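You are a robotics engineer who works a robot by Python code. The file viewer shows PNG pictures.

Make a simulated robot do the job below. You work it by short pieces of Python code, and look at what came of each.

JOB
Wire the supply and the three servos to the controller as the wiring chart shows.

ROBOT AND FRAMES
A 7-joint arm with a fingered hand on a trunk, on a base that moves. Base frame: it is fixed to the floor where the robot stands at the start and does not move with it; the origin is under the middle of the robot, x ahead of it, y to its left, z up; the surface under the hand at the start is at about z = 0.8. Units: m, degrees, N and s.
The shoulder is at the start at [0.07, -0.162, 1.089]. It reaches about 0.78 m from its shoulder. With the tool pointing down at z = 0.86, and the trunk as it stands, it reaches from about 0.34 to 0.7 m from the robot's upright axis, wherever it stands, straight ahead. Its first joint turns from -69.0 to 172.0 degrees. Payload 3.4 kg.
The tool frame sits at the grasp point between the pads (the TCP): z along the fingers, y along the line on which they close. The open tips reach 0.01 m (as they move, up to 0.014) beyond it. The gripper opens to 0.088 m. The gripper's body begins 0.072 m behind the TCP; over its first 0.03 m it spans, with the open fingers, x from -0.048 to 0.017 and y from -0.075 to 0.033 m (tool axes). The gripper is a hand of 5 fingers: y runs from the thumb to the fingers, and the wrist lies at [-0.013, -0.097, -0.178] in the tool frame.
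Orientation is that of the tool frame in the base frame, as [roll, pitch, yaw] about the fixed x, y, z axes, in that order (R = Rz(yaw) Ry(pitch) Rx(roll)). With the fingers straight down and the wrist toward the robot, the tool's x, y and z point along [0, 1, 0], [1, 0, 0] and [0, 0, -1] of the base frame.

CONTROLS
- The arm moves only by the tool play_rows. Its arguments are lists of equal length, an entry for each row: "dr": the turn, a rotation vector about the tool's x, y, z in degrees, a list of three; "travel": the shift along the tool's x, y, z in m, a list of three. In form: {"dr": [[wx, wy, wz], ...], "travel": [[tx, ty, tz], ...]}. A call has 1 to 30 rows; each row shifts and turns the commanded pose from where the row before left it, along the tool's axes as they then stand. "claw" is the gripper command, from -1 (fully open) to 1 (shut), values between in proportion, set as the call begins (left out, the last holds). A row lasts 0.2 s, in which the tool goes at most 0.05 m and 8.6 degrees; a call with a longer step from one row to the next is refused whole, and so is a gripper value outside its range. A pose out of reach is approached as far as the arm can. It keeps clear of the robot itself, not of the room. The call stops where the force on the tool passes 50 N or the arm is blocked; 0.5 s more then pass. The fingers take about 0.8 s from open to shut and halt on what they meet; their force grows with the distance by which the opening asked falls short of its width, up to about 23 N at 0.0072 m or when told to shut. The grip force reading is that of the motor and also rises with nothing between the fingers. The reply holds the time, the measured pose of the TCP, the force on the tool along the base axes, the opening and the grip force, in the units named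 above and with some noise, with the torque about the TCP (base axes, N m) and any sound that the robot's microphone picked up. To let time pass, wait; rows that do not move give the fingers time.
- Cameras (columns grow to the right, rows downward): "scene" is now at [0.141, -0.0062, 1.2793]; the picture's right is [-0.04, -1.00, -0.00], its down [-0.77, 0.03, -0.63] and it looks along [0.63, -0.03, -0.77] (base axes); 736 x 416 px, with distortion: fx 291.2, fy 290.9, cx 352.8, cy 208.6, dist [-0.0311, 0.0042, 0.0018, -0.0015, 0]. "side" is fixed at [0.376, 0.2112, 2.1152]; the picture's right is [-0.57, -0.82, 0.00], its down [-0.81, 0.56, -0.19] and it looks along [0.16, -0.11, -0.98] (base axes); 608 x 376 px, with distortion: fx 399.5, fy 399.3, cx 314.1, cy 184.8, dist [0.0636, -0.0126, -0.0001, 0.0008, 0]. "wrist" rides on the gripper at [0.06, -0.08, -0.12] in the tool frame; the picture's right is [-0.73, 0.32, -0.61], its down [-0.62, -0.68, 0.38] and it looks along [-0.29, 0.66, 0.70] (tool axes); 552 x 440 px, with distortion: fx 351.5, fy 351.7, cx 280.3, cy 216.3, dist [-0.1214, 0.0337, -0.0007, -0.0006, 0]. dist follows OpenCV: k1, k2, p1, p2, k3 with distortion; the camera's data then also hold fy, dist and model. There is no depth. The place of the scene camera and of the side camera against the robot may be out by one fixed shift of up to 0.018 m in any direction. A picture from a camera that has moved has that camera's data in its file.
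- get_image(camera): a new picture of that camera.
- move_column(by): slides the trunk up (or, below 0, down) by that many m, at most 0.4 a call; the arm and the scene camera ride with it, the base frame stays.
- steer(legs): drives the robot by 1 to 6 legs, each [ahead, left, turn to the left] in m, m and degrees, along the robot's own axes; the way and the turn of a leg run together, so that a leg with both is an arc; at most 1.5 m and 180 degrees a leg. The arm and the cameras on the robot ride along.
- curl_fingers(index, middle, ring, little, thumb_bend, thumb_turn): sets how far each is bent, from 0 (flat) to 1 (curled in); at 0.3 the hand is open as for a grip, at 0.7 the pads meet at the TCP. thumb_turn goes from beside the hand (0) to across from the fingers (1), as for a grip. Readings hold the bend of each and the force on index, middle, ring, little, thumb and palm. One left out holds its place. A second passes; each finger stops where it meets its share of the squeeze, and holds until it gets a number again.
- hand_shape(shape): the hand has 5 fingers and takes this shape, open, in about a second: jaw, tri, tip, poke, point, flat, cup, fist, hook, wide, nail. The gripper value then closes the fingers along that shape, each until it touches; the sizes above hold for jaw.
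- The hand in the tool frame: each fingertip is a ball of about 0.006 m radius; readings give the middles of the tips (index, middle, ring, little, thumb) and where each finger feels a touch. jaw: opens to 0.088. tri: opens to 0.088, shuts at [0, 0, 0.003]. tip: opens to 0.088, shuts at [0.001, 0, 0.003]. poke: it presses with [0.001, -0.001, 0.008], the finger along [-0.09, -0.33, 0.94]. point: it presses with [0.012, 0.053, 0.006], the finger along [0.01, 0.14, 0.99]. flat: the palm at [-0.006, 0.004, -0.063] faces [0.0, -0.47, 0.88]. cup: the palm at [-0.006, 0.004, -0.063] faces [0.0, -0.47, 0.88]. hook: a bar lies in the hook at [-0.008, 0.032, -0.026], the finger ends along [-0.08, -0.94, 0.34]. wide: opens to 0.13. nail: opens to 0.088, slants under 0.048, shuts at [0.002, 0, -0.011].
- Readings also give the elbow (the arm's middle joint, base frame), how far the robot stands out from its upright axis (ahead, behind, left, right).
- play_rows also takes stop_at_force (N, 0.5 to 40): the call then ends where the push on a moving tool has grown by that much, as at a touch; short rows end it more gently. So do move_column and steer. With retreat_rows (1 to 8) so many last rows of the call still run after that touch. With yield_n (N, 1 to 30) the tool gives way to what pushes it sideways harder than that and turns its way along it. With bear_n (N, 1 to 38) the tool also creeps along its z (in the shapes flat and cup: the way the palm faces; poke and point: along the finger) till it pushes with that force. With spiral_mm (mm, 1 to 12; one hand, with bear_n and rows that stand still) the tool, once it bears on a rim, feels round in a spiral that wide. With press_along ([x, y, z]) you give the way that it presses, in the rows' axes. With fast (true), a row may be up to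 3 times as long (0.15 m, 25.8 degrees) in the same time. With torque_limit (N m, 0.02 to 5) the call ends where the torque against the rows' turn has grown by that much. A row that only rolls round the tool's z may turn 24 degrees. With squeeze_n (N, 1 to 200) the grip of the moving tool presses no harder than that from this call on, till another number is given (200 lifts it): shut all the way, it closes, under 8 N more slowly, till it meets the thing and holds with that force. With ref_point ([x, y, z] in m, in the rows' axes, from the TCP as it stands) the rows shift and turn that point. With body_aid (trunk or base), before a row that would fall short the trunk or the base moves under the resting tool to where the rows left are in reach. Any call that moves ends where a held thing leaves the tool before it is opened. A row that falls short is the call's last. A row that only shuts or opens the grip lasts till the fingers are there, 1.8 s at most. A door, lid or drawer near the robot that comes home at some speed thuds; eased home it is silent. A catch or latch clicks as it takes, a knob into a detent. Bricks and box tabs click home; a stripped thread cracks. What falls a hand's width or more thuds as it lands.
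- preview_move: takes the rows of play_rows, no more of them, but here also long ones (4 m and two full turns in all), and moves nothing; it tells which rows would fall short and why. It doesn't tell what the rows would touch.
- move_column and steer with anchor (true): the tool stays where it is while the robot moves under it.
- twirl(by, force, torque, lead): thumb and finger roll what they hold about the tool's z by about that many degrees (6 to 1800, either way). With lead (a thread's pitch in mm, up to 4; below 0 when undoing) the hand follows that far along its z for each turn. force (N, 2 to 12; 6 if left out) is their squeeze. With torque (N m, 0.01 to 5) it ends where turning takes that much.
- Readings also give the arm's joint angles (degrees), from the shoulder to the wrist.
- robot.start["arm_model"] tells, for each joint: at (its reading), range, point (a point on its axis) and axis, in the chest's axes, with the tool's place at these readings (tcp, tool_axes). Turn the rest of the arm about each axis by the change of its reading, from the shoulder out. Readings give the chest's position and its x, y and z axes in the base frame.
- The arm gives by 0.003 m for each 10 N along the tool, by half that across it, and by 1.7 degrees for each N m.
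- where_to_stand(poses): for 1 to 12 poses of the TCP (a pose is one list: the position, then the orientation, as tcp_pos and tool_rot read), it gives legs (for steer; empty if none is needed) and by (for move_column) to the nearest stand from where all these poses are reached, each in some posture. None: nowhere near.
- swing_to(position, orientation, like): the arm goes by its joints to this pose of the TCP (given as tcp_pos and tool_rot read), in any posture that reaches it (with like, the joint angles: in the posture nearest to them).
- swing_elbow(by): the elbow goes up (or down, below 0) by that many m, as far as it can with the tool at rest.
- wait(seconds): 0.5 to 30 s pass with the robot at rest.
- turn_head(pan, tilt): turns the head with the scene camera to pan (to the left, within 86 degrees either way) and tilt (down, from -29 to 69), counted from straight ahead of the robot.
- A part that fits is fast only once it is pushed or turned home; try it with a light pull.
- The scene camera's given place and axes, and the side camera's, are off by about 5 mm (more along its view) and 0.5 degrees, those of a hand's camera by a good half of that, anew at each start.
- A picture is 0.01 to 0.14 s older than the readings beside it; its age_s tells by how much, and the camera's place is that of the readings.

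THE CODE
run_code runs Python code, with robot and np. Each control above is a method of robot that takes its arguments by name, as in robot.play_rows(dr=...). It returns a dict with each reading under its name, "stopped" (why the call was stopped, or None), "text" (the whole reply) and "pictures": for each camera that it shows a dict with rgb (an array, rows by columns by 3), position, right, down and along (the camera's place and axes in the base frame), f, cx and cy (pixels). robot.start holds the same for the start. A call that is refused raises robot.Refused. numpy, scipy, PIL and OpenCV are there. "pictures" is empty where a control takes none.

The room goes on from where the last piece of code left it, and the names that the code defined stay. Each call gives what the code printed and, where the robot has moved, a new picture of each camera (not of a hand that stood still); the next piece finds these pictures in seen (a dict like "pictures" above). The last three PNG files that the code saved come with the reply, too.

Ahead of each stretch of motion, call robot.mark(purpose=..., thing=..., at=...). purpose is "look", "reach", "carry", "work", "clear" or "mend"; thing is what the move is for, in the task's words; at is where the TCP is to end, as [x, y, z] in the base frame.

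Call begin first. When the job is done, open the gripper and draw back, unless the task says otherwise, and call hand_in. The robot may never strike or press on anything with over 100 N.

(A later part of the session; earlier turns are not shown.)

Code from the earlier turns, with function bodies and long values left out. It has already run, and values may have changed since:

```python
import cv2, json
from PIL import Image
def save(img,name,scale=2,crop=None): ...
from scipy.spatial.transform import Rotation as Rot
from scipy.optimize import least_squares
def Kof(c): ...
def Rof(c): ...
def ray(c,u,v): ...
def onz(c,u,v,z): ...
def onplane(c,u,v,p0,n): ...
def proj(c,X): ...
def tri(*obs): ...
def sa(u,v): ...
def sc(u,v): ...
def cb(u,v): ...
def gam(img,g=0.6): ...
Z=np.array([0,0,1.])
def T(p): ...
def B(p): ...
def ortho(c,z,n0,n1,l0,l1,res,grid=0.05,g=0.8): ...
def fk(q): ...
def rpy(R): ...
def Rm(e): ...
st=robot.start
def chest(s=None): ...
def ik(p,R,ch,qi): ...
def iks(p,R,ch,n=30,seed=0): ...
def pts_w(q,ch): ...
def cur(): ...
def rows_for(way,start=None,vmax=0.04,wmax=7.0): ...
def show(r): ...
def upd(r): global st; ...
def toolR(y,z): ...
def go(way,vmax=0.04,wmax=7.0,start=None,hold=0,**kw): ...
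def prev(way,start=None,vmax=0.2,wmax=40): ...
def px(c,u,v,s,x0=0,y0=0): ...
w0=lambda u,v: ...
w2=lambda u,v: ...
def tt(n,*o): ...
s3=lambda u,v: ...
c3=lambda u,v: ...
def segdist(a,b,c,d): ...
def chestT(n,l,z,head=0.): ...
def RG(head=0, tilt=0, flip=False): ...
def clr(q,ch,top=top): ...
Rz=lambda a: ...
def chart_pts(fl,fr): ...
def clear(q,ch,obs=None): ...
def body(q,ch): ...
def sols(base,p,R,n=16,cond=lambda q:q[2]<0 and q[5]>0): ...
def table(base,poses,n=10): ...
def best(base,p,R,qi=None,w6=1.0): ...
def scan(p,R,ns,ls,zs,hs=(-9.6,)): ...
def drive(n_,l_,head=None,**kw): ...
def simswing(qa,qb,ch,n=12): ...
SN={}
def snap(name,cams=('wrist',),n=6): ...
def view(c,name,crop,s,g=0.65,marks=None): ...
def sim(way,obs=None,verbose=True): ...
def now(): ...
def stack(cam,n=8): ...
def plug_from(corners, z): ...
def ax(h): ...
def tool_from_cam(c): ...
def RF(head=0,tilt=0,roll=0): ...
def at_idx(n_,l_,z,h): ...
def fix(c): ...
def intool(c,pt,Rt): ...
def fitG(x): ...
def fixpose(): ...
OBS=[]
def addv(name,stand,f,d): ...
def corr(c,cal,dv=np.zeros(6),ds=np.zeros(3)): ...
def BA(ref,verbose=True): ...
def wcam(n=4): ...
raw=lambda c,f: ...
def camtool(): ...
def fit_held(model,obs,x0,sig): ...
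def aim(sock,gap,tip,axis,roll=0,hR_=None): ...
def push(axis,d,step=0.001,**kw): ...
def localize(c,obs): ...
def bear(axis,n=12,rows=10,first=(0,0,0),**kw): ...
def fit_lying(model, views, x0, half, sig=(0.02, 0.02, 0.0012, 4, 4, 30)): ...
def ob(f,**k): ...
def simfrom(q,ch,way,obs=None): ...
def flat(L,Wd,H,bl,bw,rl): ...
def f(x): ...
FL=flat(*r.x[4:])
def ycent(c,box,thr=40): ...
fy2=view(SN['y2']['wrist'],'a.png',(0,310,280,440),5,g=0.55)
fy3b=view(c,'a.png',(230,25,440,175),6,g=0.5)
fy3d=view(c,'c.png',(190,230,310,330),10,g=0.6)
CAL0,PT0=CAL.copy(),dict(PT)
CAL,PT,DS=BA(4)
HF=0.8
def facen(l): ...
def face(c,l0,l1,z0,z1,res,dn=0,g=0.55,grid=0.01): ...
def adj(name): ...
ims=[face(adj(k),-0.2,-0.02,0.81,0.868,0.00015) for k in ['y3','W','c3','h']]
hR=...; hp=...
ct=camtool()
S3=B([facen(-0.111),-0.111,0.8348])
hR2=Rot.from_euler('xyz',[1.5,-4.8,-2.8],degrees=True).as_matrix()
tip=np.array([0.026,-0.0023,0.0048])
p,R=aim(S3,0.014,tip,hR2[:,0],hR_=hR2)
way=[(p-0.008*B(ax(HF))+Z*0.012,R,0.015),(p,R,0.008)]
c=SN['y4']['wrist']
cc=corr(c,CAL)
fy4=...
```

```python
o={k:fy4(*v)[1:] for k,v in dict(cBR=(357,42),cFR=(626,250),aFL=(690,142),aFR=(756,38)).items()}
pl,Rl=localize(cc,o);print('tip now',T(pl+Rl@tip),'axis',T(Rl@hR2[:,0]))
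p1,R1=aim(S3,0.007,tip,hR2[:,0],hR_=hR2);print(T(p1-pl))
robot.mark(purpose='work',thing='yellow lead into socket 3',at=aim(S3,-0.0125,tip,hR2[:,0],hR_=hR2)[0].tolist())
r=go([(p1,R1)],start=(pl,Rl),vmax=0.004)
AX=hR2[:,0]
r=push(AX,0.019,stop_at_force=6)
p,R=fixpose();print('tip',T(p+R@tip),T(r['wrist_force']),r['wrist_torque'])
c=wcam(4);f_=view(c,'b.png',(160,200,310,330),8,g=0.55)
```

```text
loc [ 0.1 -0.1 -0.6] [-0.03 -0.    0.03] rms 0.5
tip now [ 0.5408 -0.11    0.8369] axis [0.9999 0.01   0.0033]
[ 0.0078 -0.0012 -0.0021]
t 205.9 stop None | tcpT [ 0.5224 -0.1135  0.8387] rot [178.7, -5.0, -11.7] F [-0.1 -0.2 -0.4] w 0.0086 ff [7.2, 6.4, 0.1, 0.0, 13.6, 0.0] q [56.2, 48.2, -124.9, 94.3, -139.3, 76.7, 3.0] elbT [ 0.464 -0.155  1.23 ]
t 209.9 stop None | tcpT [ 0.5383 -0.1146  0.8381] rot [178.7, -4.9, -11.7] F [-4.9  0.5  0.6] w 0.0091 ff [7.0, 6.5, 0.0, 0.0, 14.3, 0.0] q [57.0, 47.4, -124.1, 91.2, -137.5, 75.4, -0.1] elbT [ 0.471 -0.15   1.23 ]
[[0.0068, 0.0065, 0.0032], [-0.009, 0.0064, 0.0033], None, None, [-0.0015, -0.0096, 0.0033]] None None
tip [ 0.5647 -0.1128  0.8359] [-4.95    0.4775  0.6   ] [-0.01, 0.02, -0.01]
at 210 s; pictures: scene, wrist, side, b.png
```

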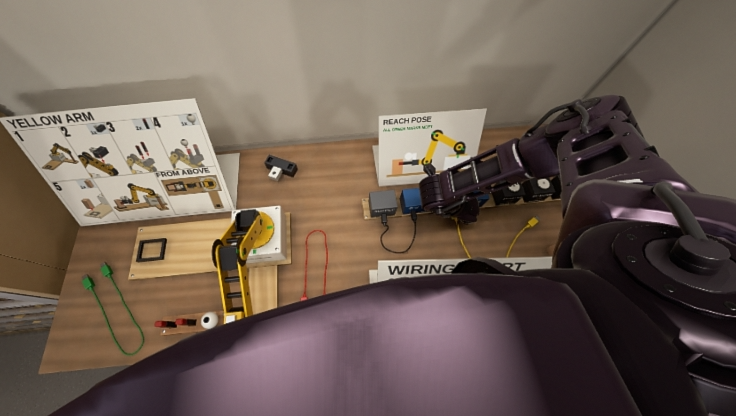

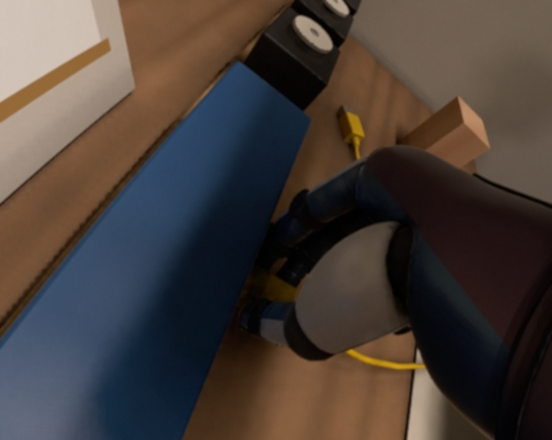

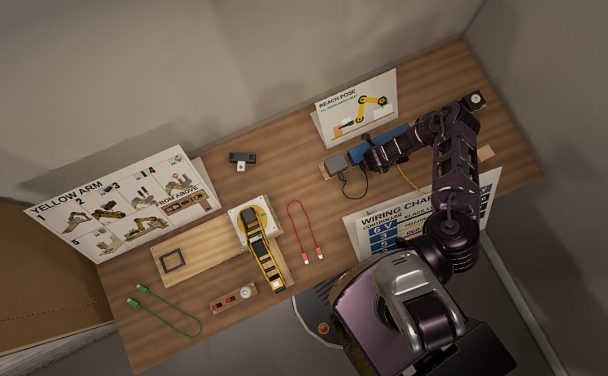

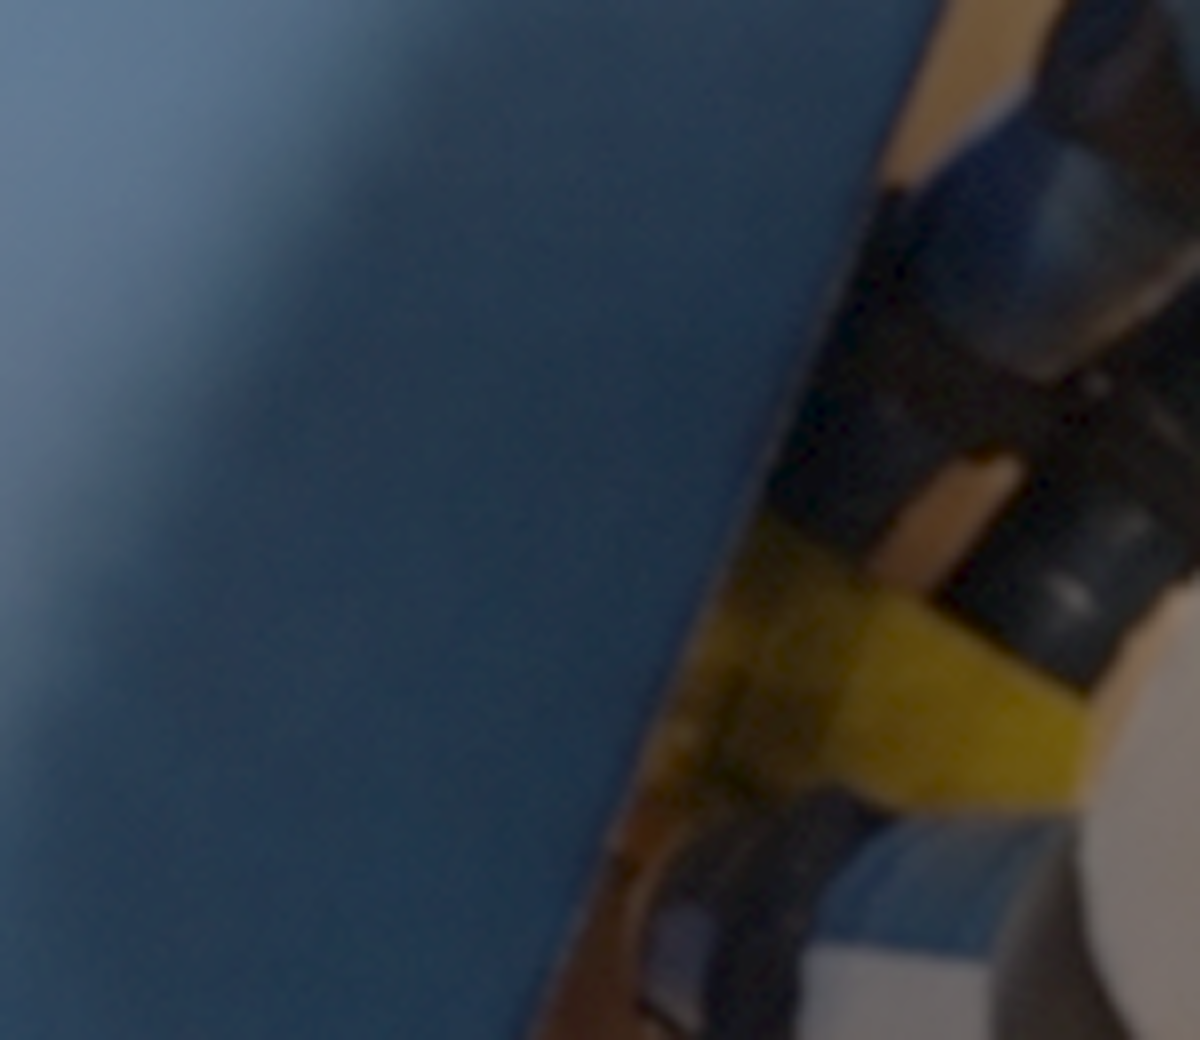

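```python
r=bear(AX,n=15,rows=8,squeeze_n=18)
p,R=fixpose();print('tip',T(p+R@tip),T(r['wrist_force']),r['wrist_torque'],r['fingertips'])
c=wcam(4);f_=view(c,'b.png',(160,200,310,330),8,g=0.5)
```

```text
t 211.7 stop None | tcpT [ 0.5417 -0.1151  0.8394] rot [178.7, -4.7, -11.8] F [-15.2  -0.5   0.3] w 0.0076 ff [10.1, 8.7, 0.0, 0.0, 19.0, 0.1] q [57.2, 47.0, -123.8, 89.9, -136.5, 75.1, -1.4] elbT [ 0.474 -0.149  1.231]
[[0.0077, 0.0045, 0.003], [-0.0077, 0.0078, 0.0027], None, None, [-0.002, -0.0086, 0.0038]] [-10.67, 1.59, 0.68]
, tilt: [-15.0, 66.0]
tip [ 0.5675 -0.1137  0.8363] [-15.2384  -0.4594   0.3   ] [0.05, 0.05, -0.01] [[0.0095, 0.0096, 0.0038], [-0.0078, 0.0113, 0.0031], [-0.021, -0.0029, -0.0549], [-0.0307, -0.0052, -0.0595], [-0.0034, -0.0129, 0.0015]]
at 212 s; pictures: scene, wrist, side, b.png
```

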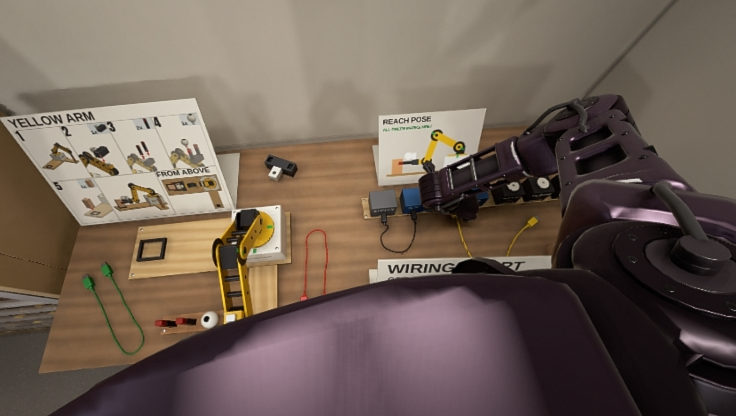

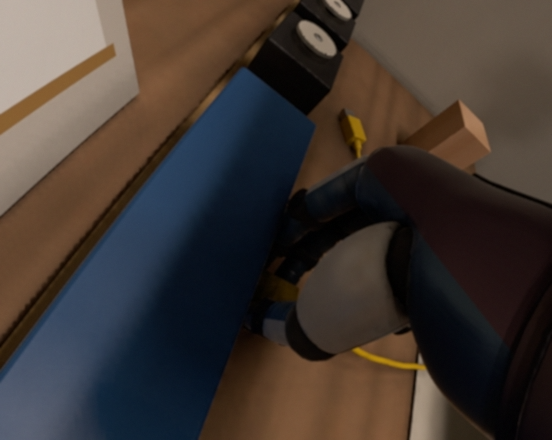

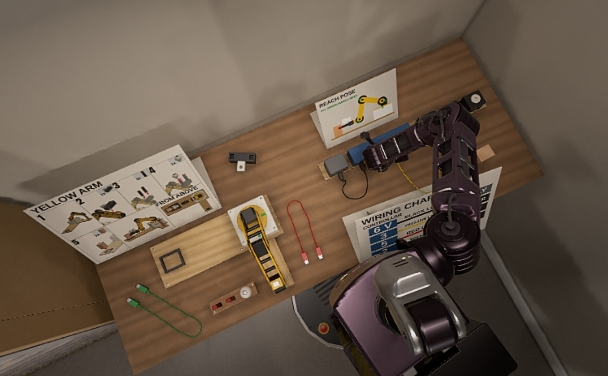

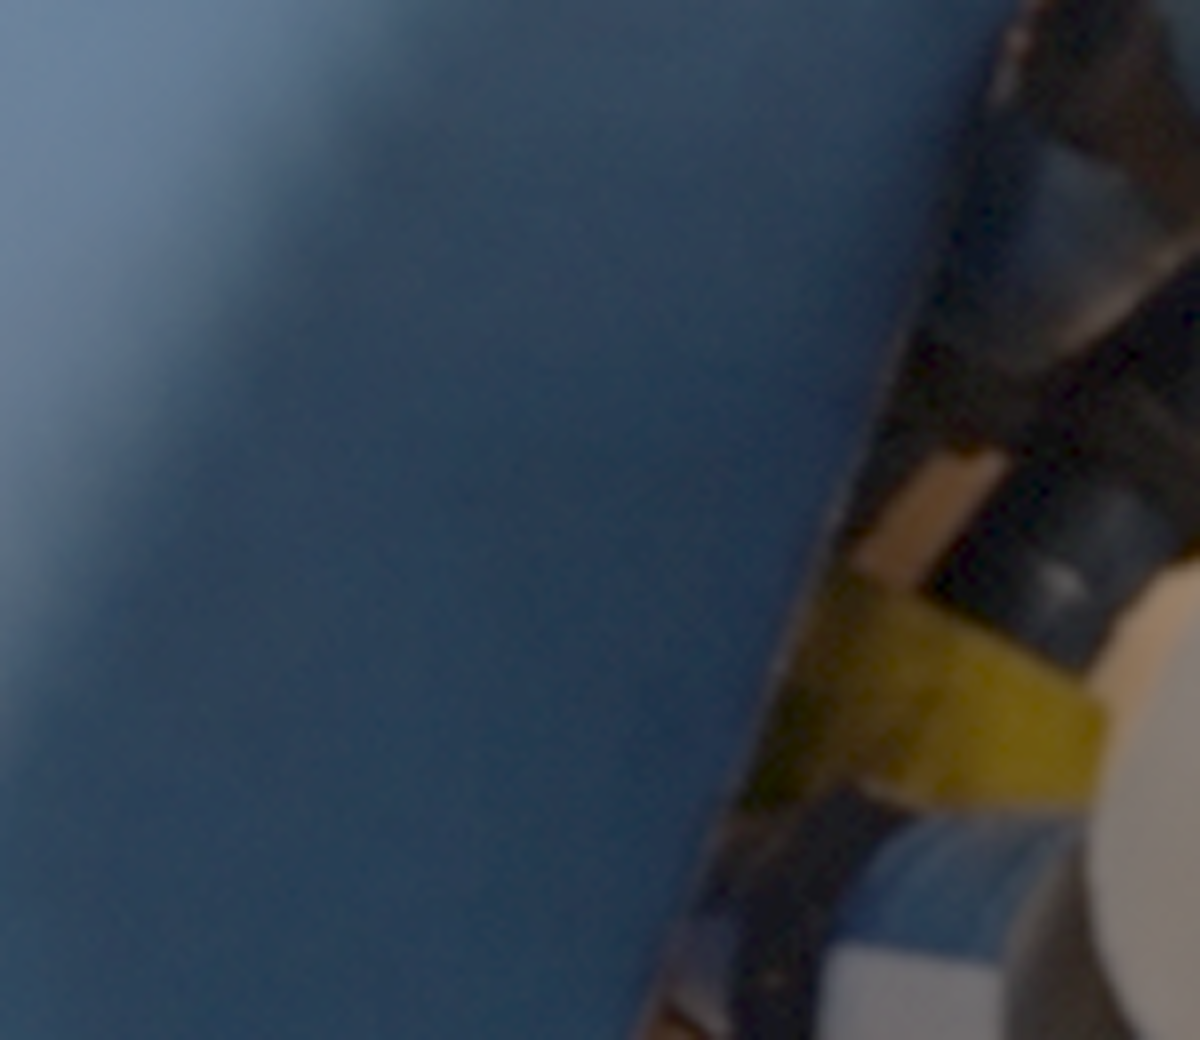

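```python
print(list(r.keys()))
c=wcam(8)
f_=view(c,'a.png',(220,0,380,150),6,g=0.5,marks=proj(c,[PT[k] for k in ['cFR','cBR','aBL','aFL','aFR','h1']]))
f2_=view(c,'b.png',(240,240,320,330),12,g=0.4)
for z in (0.8400,0.8410,0.8420): print(T(onz(*px(c,1112,712,8,160,200),z)))
```

```text
['stopped', 'text', 'clock', 'tcp_pos', 'tool_rot', 'wrist_force', 'mean force', 'wrist_torque', 'width', 'finger_force', 'shape', 'bend', 'finger forces', 'fingertips', 'touch', 'joint angles', 'elbow', "joints allow a turn about the tool's z of", 'trunk travel left (down, up)', 'robot x, y, heading', 'stands out', 'chest position', 'chest axes', 'head pan, tilt', 'pictures']
[ 0.5257 -0.1228  0.84  ]
[ 0.5262 -0.1221  0.841 ]
[ 0.5268 -0.1214  0.842 ]
at 212 s; pictures: a.png, b.png
```

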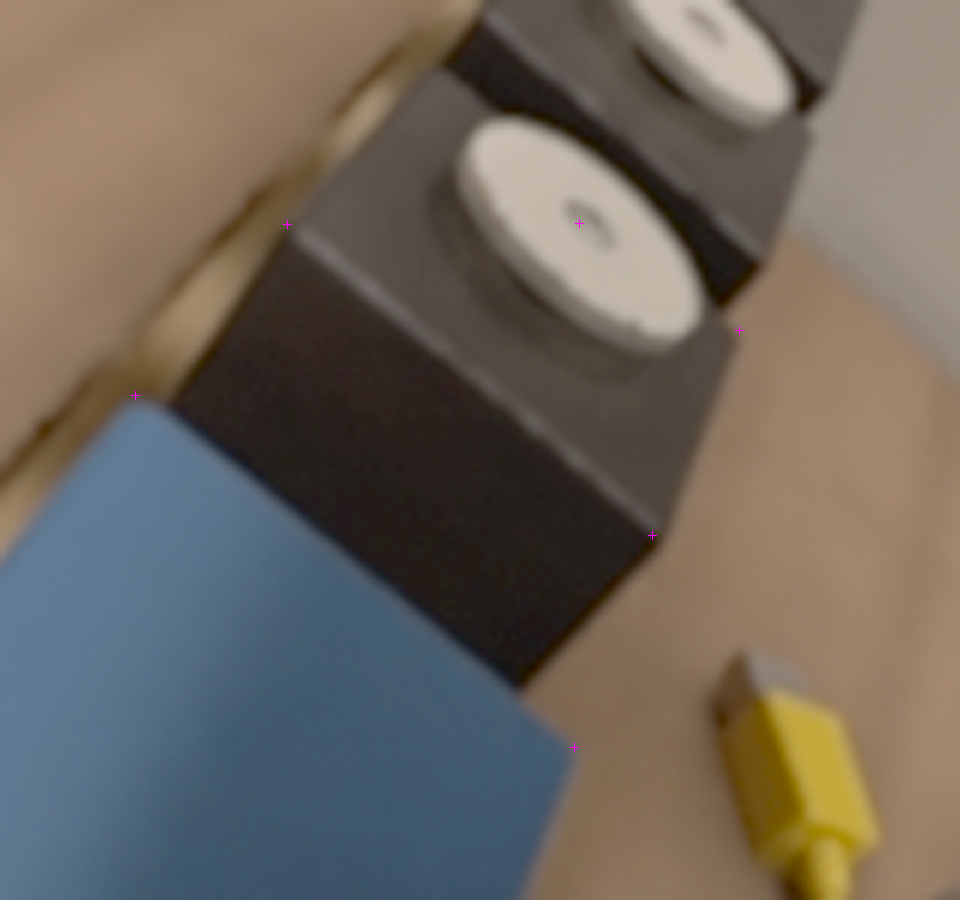

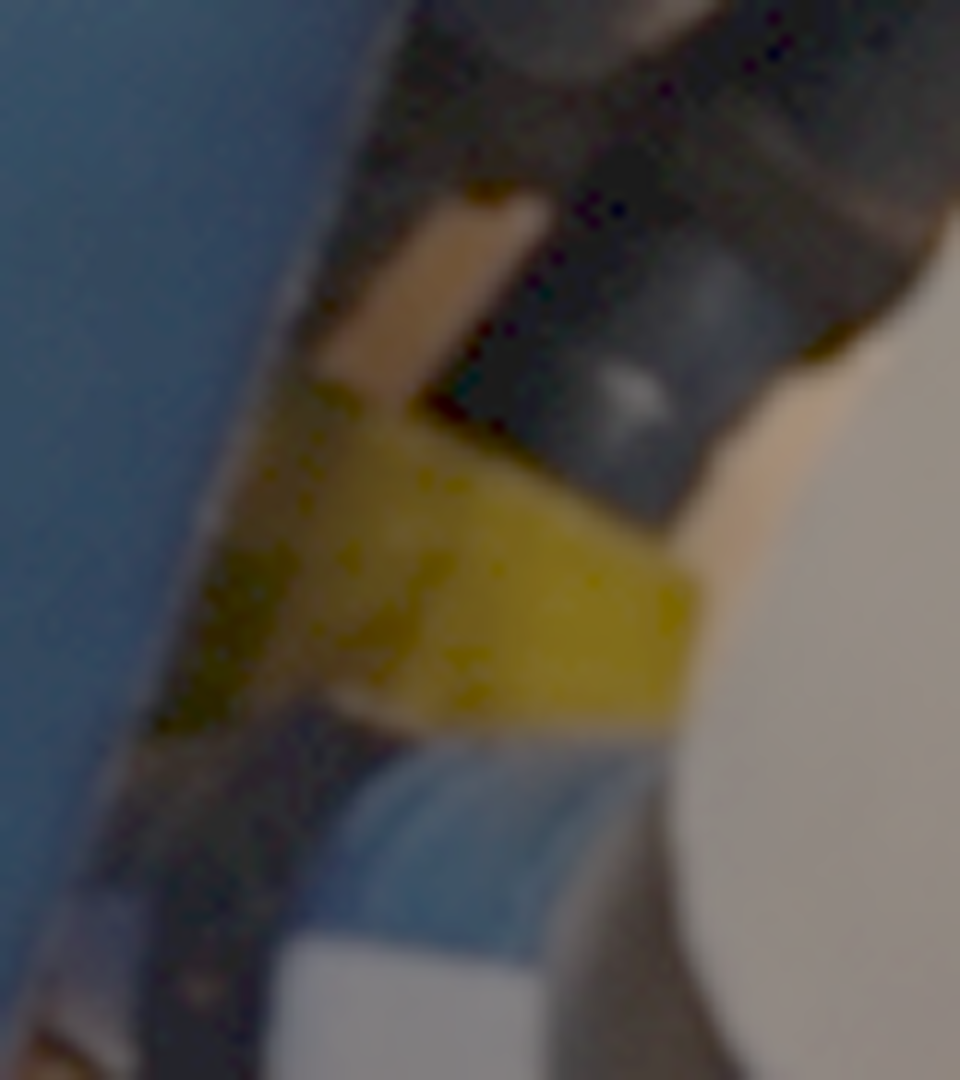

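```python
robot.mark(purpose='mend',thing='yellow lead into socket 3',at=(np.array(st['tcp_pos'])-0.009*B(ax(HF))).tolist())
r=push(AX,-0.004,step=0.002)
print(r['fingertips'])
c=wcam(3);view(c,'a.png',(200,220,320,340),8,g=0.45)
```

```text
t 212.3 stop None | tcpT [ 0.5425 -0.1151  0.8385] rot [178.7, -4.9, -11.4] F [-8. -0.  1.] w 0.0079 ff [9.9, 7.8, 0.0, 0.1, 18.4, 0.0] q [57.2, 47.1, -123.9, 90.3, -137.2, 75.2, -1.1] elbT [ 0.474 -0.149  1.231]
[[0.0073, 0.0057, 0.0026], [-0.0087, 0.0072, 0.003], None, None, [-0.0016, -0.0091, 0.0022]] None None
[[0.0076, 0.0093, 0.0034], [-0.0078, 0.0113, 0.0031], [-0.021, -0.0029, -0.0549], [-0.0307, -0.0052, -0.0595], [-0.0015, -0.0134, 0.003]]
at 212 s; pictures: scene, wrist, side, a.png
```

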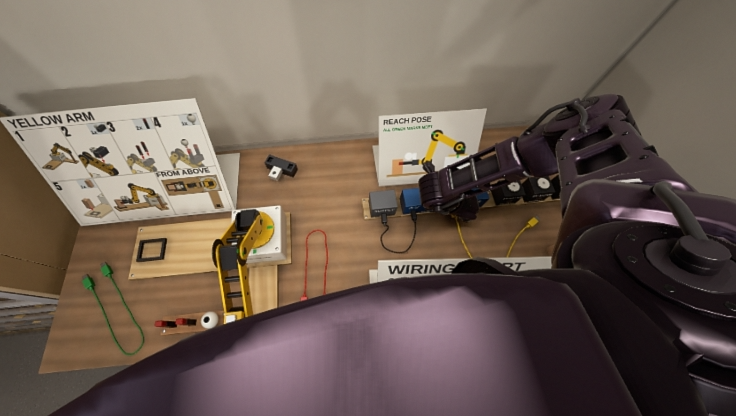

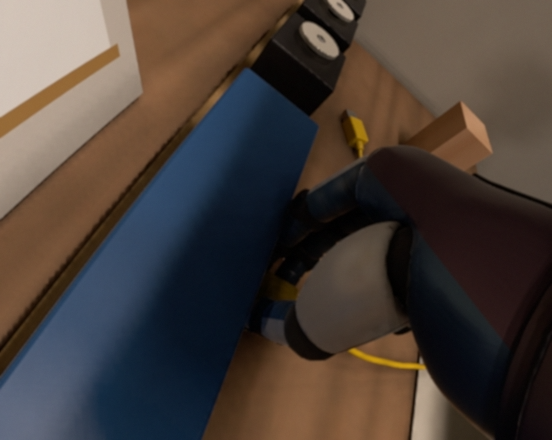

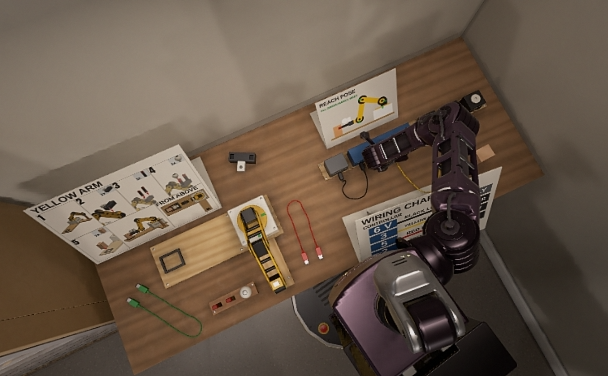

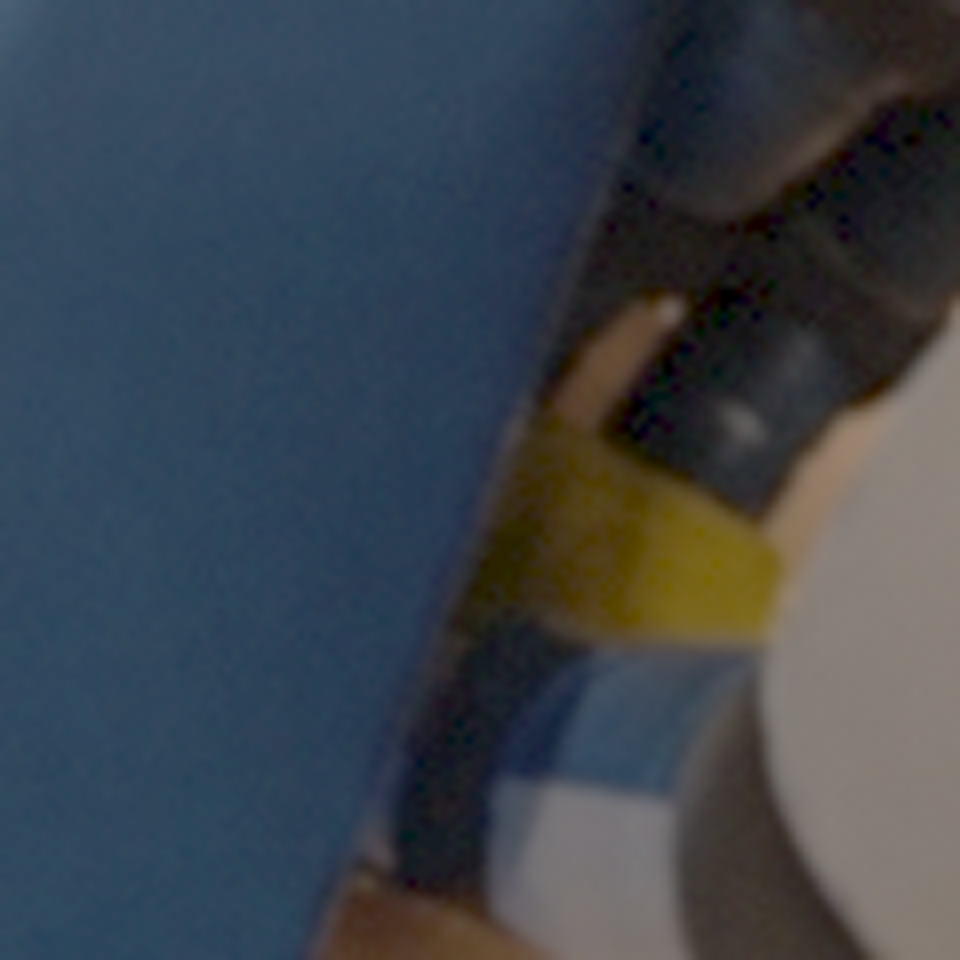

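```python
print(r['text'][-500:])
_show=show
def show(r):
    _show(r)
    for ln in r['text'].split('\n'):
        if 'heard' in ln: print('   >>>',ln)
c=wcam(6)
for z in (0.8400,0.8410,0.8420): print(T(onz(*px(c,782,552,8,200,220),z)))
```

```text
6], [-0.0087, 0.0072, 0.003], -, -, [-0.0016, -0.0091, 0.0022]]
joint angles: [57.2, 47.1, -123.9, 90.3, -137.2, 75.2, -1.1]
elbow: [0.4424, -0.2268, 1.2312]
joints allow a turn about the tool's z of: [360.0, -40.0]
trunk travel left (down, up): [-0.854, 0.086]
robot x, y, heading: [0.1857, 0.144, 0.2]
stands out: [0.415, 0.261, 0.261, 0.449]
chest position: [0.1846, 0.1413, 1.3688]
chest axes: [[1.0, 0.0064, 0.0011], [-0.0064, 1.0, 0.0014], [-0.0011, -0.0014, 1.0]]
head pan, tilt: [-15.0, 66.0]
[ 0.5285 -0.1221  0.84  ]
[ 0.529  -0.1214  0.841 ]
[ 0.5296 -0.1207  0.842 ]
at 212 s; pictures: none, as the robot has not moved
```

```python
robot.mark(purpose='work',thing='yellow lead into socket 3',at=(np.array(st['tcp_pos'])+0.001*B(ax(HF))).tolist())
r=bear(AX,n=19,rows=10)
print(r['fingertips'])
c=wcam(4);f_=view(c,'a.png',(200,220,320,340),8,g=0.45)
```

```text
t 214.5 stop None | tcpT [ 0.5462 -0.1151  0.8389] rot [178.5, -4.8, -11.8] F [-17.6   2.    2.7] w 0.0084 ff [23.5, 7.7, 0.0, 0.0, 18.9, 0.0] q [57.2, 46.6, -123.5, 88.8, -136.2, 74.8, -2.0] elbT [ 0.472 -0.146  1.23 ]
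   >>> heard: snap
[[0.0072, 0.0068, 0.0031], [-0.0081, 0.0066, 0.0025], None, None, [-0.0035, -0.0095, 0.002]] [-14.71, 4.96, 1.53]
, tilt: [-15.0, 66.0]
heard: snap
[[0.0072, 0.0091, 0.0025], [-0.0077, 0.0104, 0.003], [-0.021, -0.0029, -0.0549], [-0.0307, -0.0052, -0.0595], [-0.0027, -0.013, 0.0017]]
at 215 s; pictures: scene, wrist, side, a.png
```

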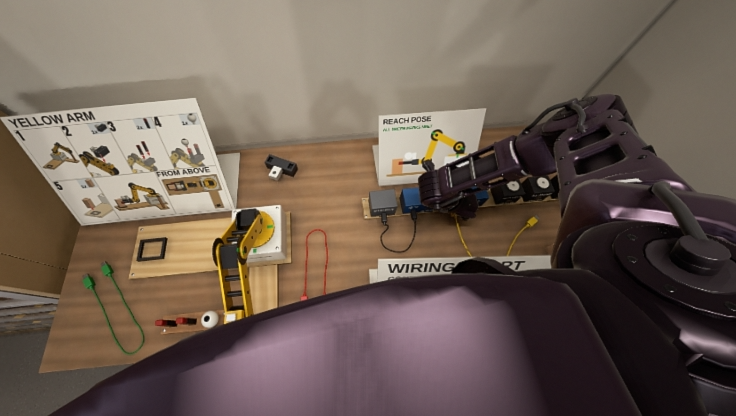

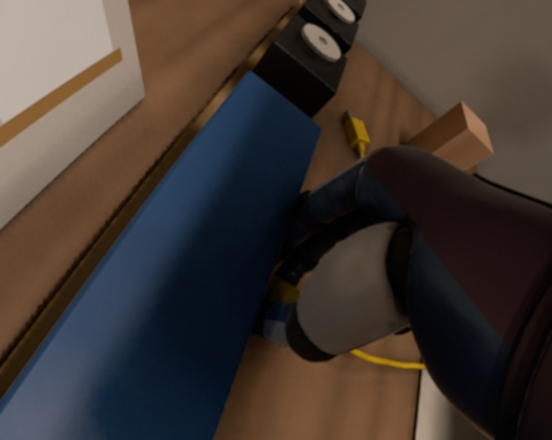

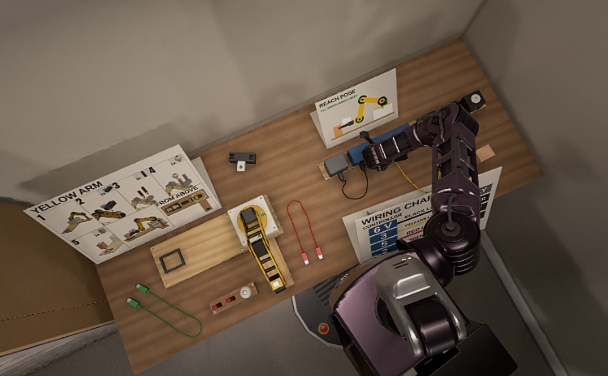

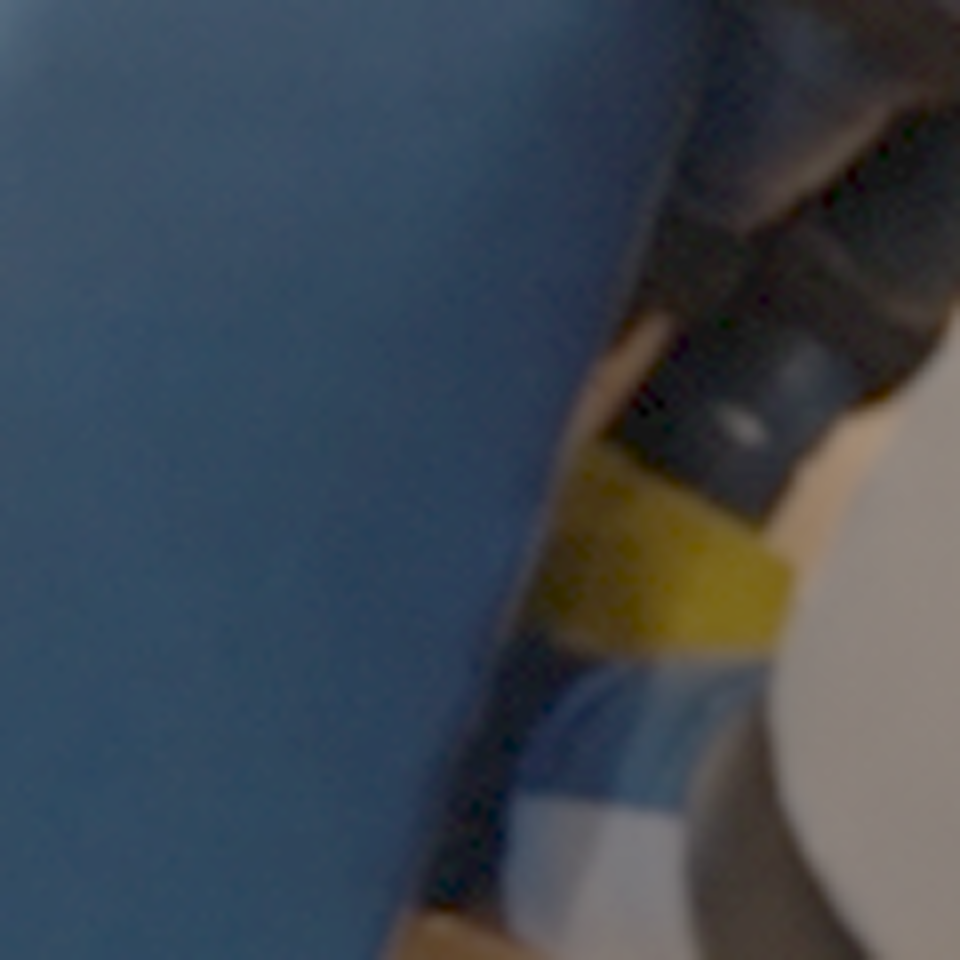

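```python
robot.mark(purpose='clear',thing='yellow lead in socket 3',at=B([0.51,-0.14,0.92]).tolist())
r=push(AX,-0.010,step=0.0034)
c=wcam(6);fq=view(c,'a.png',(310,85,410,185),10,g=0.55)
b=fix(stack('scene',4));fc=view(b,'c.png',(440,180,580,280),8)
```

```text
t 215.4 stop None | tcpT [ 0.5444 -0.1151  0.8382] rot [178.7, -4.8, -11.7] F [-4.1  0.5  1.7] w 0.0084 ff [15.3, 8.3, 0.1, 0.0, 18.6, 0.1] q [57.0, 47.1, -123.6, 90.1, -137.2, 75.3, -1.1] elbT [ 0.471 -0.152  1.233]
[[0.008, 0.006, 0.0027], [-0.0088, 0.0076, 0.003], None, None, [-0.0022, -0.0085, 0.0017]] None None
at 215 s; pictures: scene, wrist, side, a.png, c.png
```

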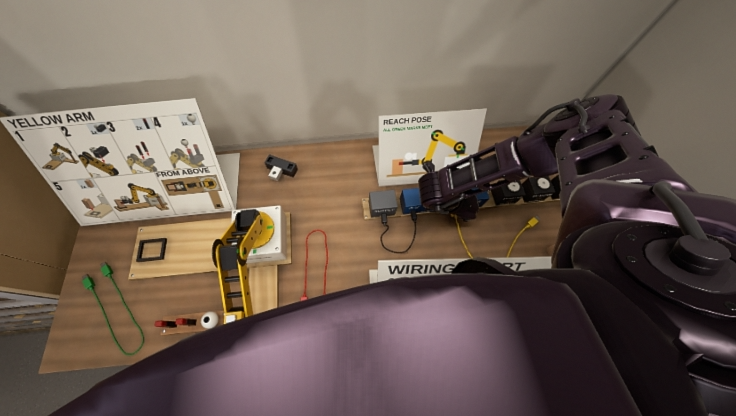

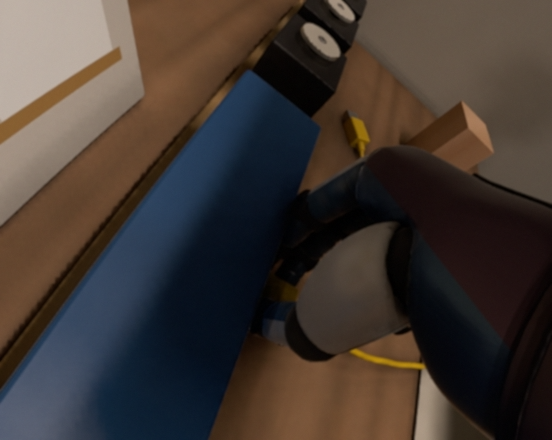

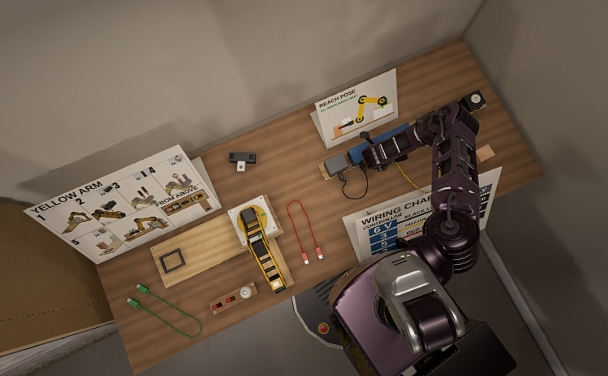

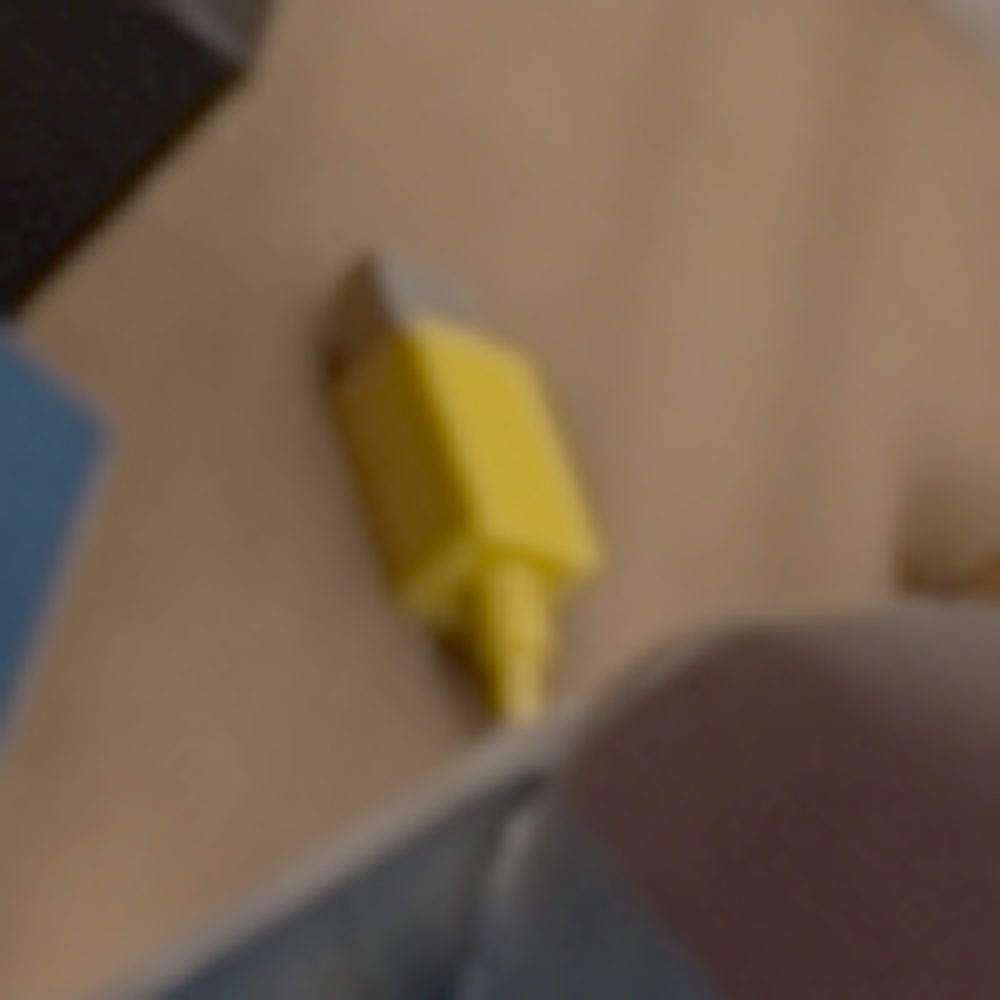

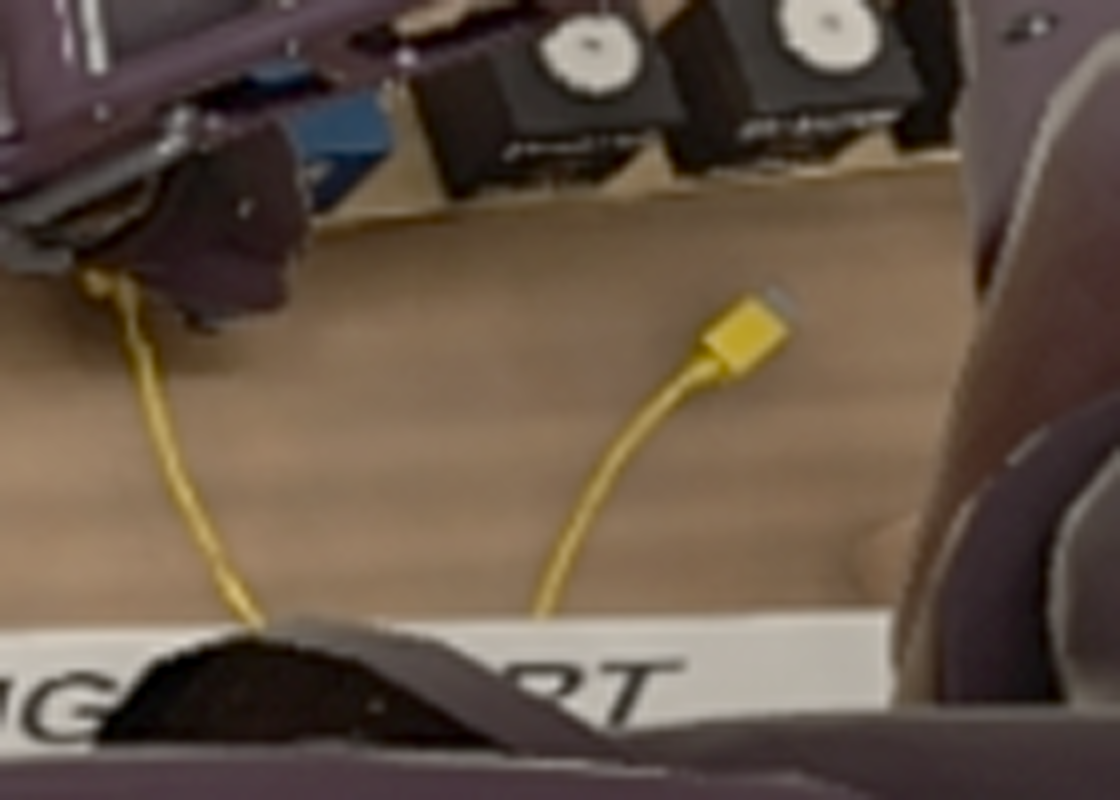

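```python
oq=ob(fq,FLT=(413,315),FRT=(528,350),RRT=(604,562),RLT=(478,532),RLB=(398,602),FLB=(335,385))
x=fit_lying(FL,[oq],(0.5,-0.31,-50),0.0056)
Rp=RF(x[5],5);pc=B(x[:3])
way=[(B([0.533,-0.115,0.842]),cur()[1]),(B([0.525,-0.125,0.89]),RF(-5,5)),(pc+Z*0.075+B([0,0.03,0]),RF(x[5]+8,5)),(pc+Z*0.04,Rp),(pc+Z*0.004,Rp)]
q=sim(way);prev(way)
q=simfrom(q,chest(),[(pc+Z*0.04,Rp),(B([0.51,-0.268,0.85]),RF(0,5)),(B([0.545,-0.269,0.838]),RF(0,5))])
```

```text
lying [  0.4998  -0.3272   0.8072  -1.6645   1.0826 -58.4002] res [-0.2 -0.4 -0.1  0.4 -0.3  0.6  0.5 -0.3  0.2 -0.1 -0.3  0. ]
  sim [ 0.533 -0.115  0.842] [  57.   48. -124.   93. -138.   76.    0.] [ 0.47 -0.16  1.23] ('fore2', 0.098, 'wall', 0.345)
  sim [ 0.525 -0.125  0.89 ] [  63.   57. -123.  105. -137.   81.    1.] [ 0.46 -0.19  1.27] ('fore2', 0.098, 'wall', 0.312)
  sim [ 0.5   -0.297  0.882] [  57.   67. -116.   73. -105.   67.   -8.] [ 0.41 -0.23  1.28] ('fing', 0.128, 'wall', 0.227)
  sim [ 0.5   -0.327  0.847] [  47.   59. -112.   50.  -92.   63.  -19.] [ 0.42 -0.2   1.24] ('fore', 0.114, 'wall', 0.201)
  sim [ 0.5   -0.327  0.811] [  39.   49. -108.   30.  -86.   61.  -28.] [ 0.43 -0.16  1.19] ('fore', 0.085, 'wall', 0.201)
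  worst ('fore', 0.085) wall 0.201
every row is in reach
fingertips at the last pose, as now bent (base frame): [[0.434, -0.417, 0.808], [0.428, -0.404, 0.807], [0.433, -0.382, 0.864], [0.431, -0.372, 0.867], [0.451, -0.4, 0.809]]
   [ 0.5   -0.327  0.847] [  47.   59. -110.   50.  -93.   63.  -19.] [ 0.42 -0.2   1.24] ('fore', 0.113) wall 0.201 
   [ 0.51  -0.268  0.85 ] [  52.   68. -121.   87. -148.   57.  -12.] [ 0.4  -0.23  1.27] ('fore2', 0.073) wall 0.206 
   [ 0.545 -0.269  0.838] [  52.   62. -120.   77. -142.   53.  -18.] [ 0.42 -0.21  1.25] ('fore2', 0.097) wall 0.233
at 215 s; pictures: scene, wrist, side
```

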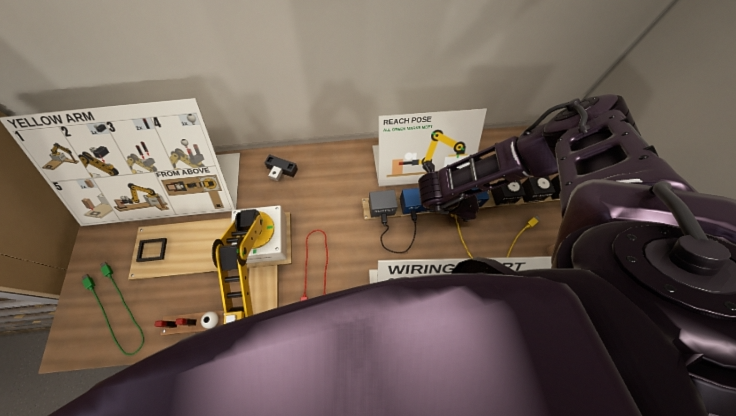

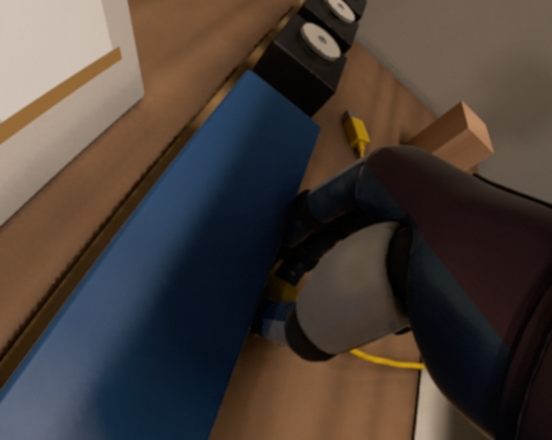

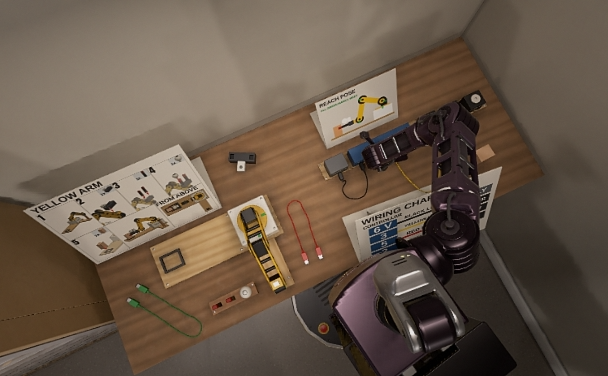

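```python
p,R=cur()
r=go([(p-0.003*B(ax(HF)),R)],hold=1,claw=0.25)
r=go([(B([0.533,-0.115,0.846]),R,0.008),(B([0.525,-0.125,0.89]),RF(-5,5),0.02)])
snap('y5',n=4)
robot.mark(purpose='reach',thing='yellow lead, free plug',at=(pc+Z*0.004).tolist())
r=go([(pc+Z*0.075+B([0,0.03,0]),RF(x[5]+8,5)),(pc+Z*0.04,Rp,0.02)],vmax=0.035);now()
snap('y6',n=6);c=corr(SN['y6']['wrist'],CAL)
f6=view(c,'a.png',(130,200,330,380),6,g=0.55,marks=proj(c,np.array(list(FL.values()))@RF(x[5]).T+pc))
c5=corr(SN['y5']['wrist'],CAL);f5=view(c5,'b.png',(100,140,350,380),5,g=0.5)
```

```text
t 216.2 stop None | tcpT [ 0.5413 -0.1138  0.8383] rot [178.7, -4.8, -11.4] F [-0.  -1.1  0.1] w 0.0283 ff [0.1, 0.0, 0.0, 0.0, 0.0, 0.0] q [56.9, 47.2, -123.7, 90.6, -137.5, 75.5, -0.8] elbT [ 0.473 -0.15   1.229]
t 217.7 stop None | tcpT [ 0.5263 -0.1273  0.8904] rot [-179.9, -5.2, -14.7] F [-0.2 -0.5 -0.1] w 0.0324 ff [0.0, 0.1, 0.0, 0.0, 0.0, 0.1] q [62.4, 57.1, -123.0, 104.9, -137.3, 81.1, 0.6] elbT [ 0.456 -0.19   1.269]
t 220.2 stop None | tcpT [ 0.4967 -0.3271  0.845 ] rot [-179.8, -5.3, -68.2] F [-0.3  0.1 -0.5] w 0.0324 ff [0.0, 0.0, 0.0, 0.1, 0.1, 0.0] q [47.1, 59.6, -111.5, 51.7, -93.4, 62.4, -16.6] elbT [ 0.423 -0.204  1.238]
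  now ('fore', 0.113, 'wall', 0.203)
at 220 s; pictures: scene, wrist, side, a.png, b.png
```

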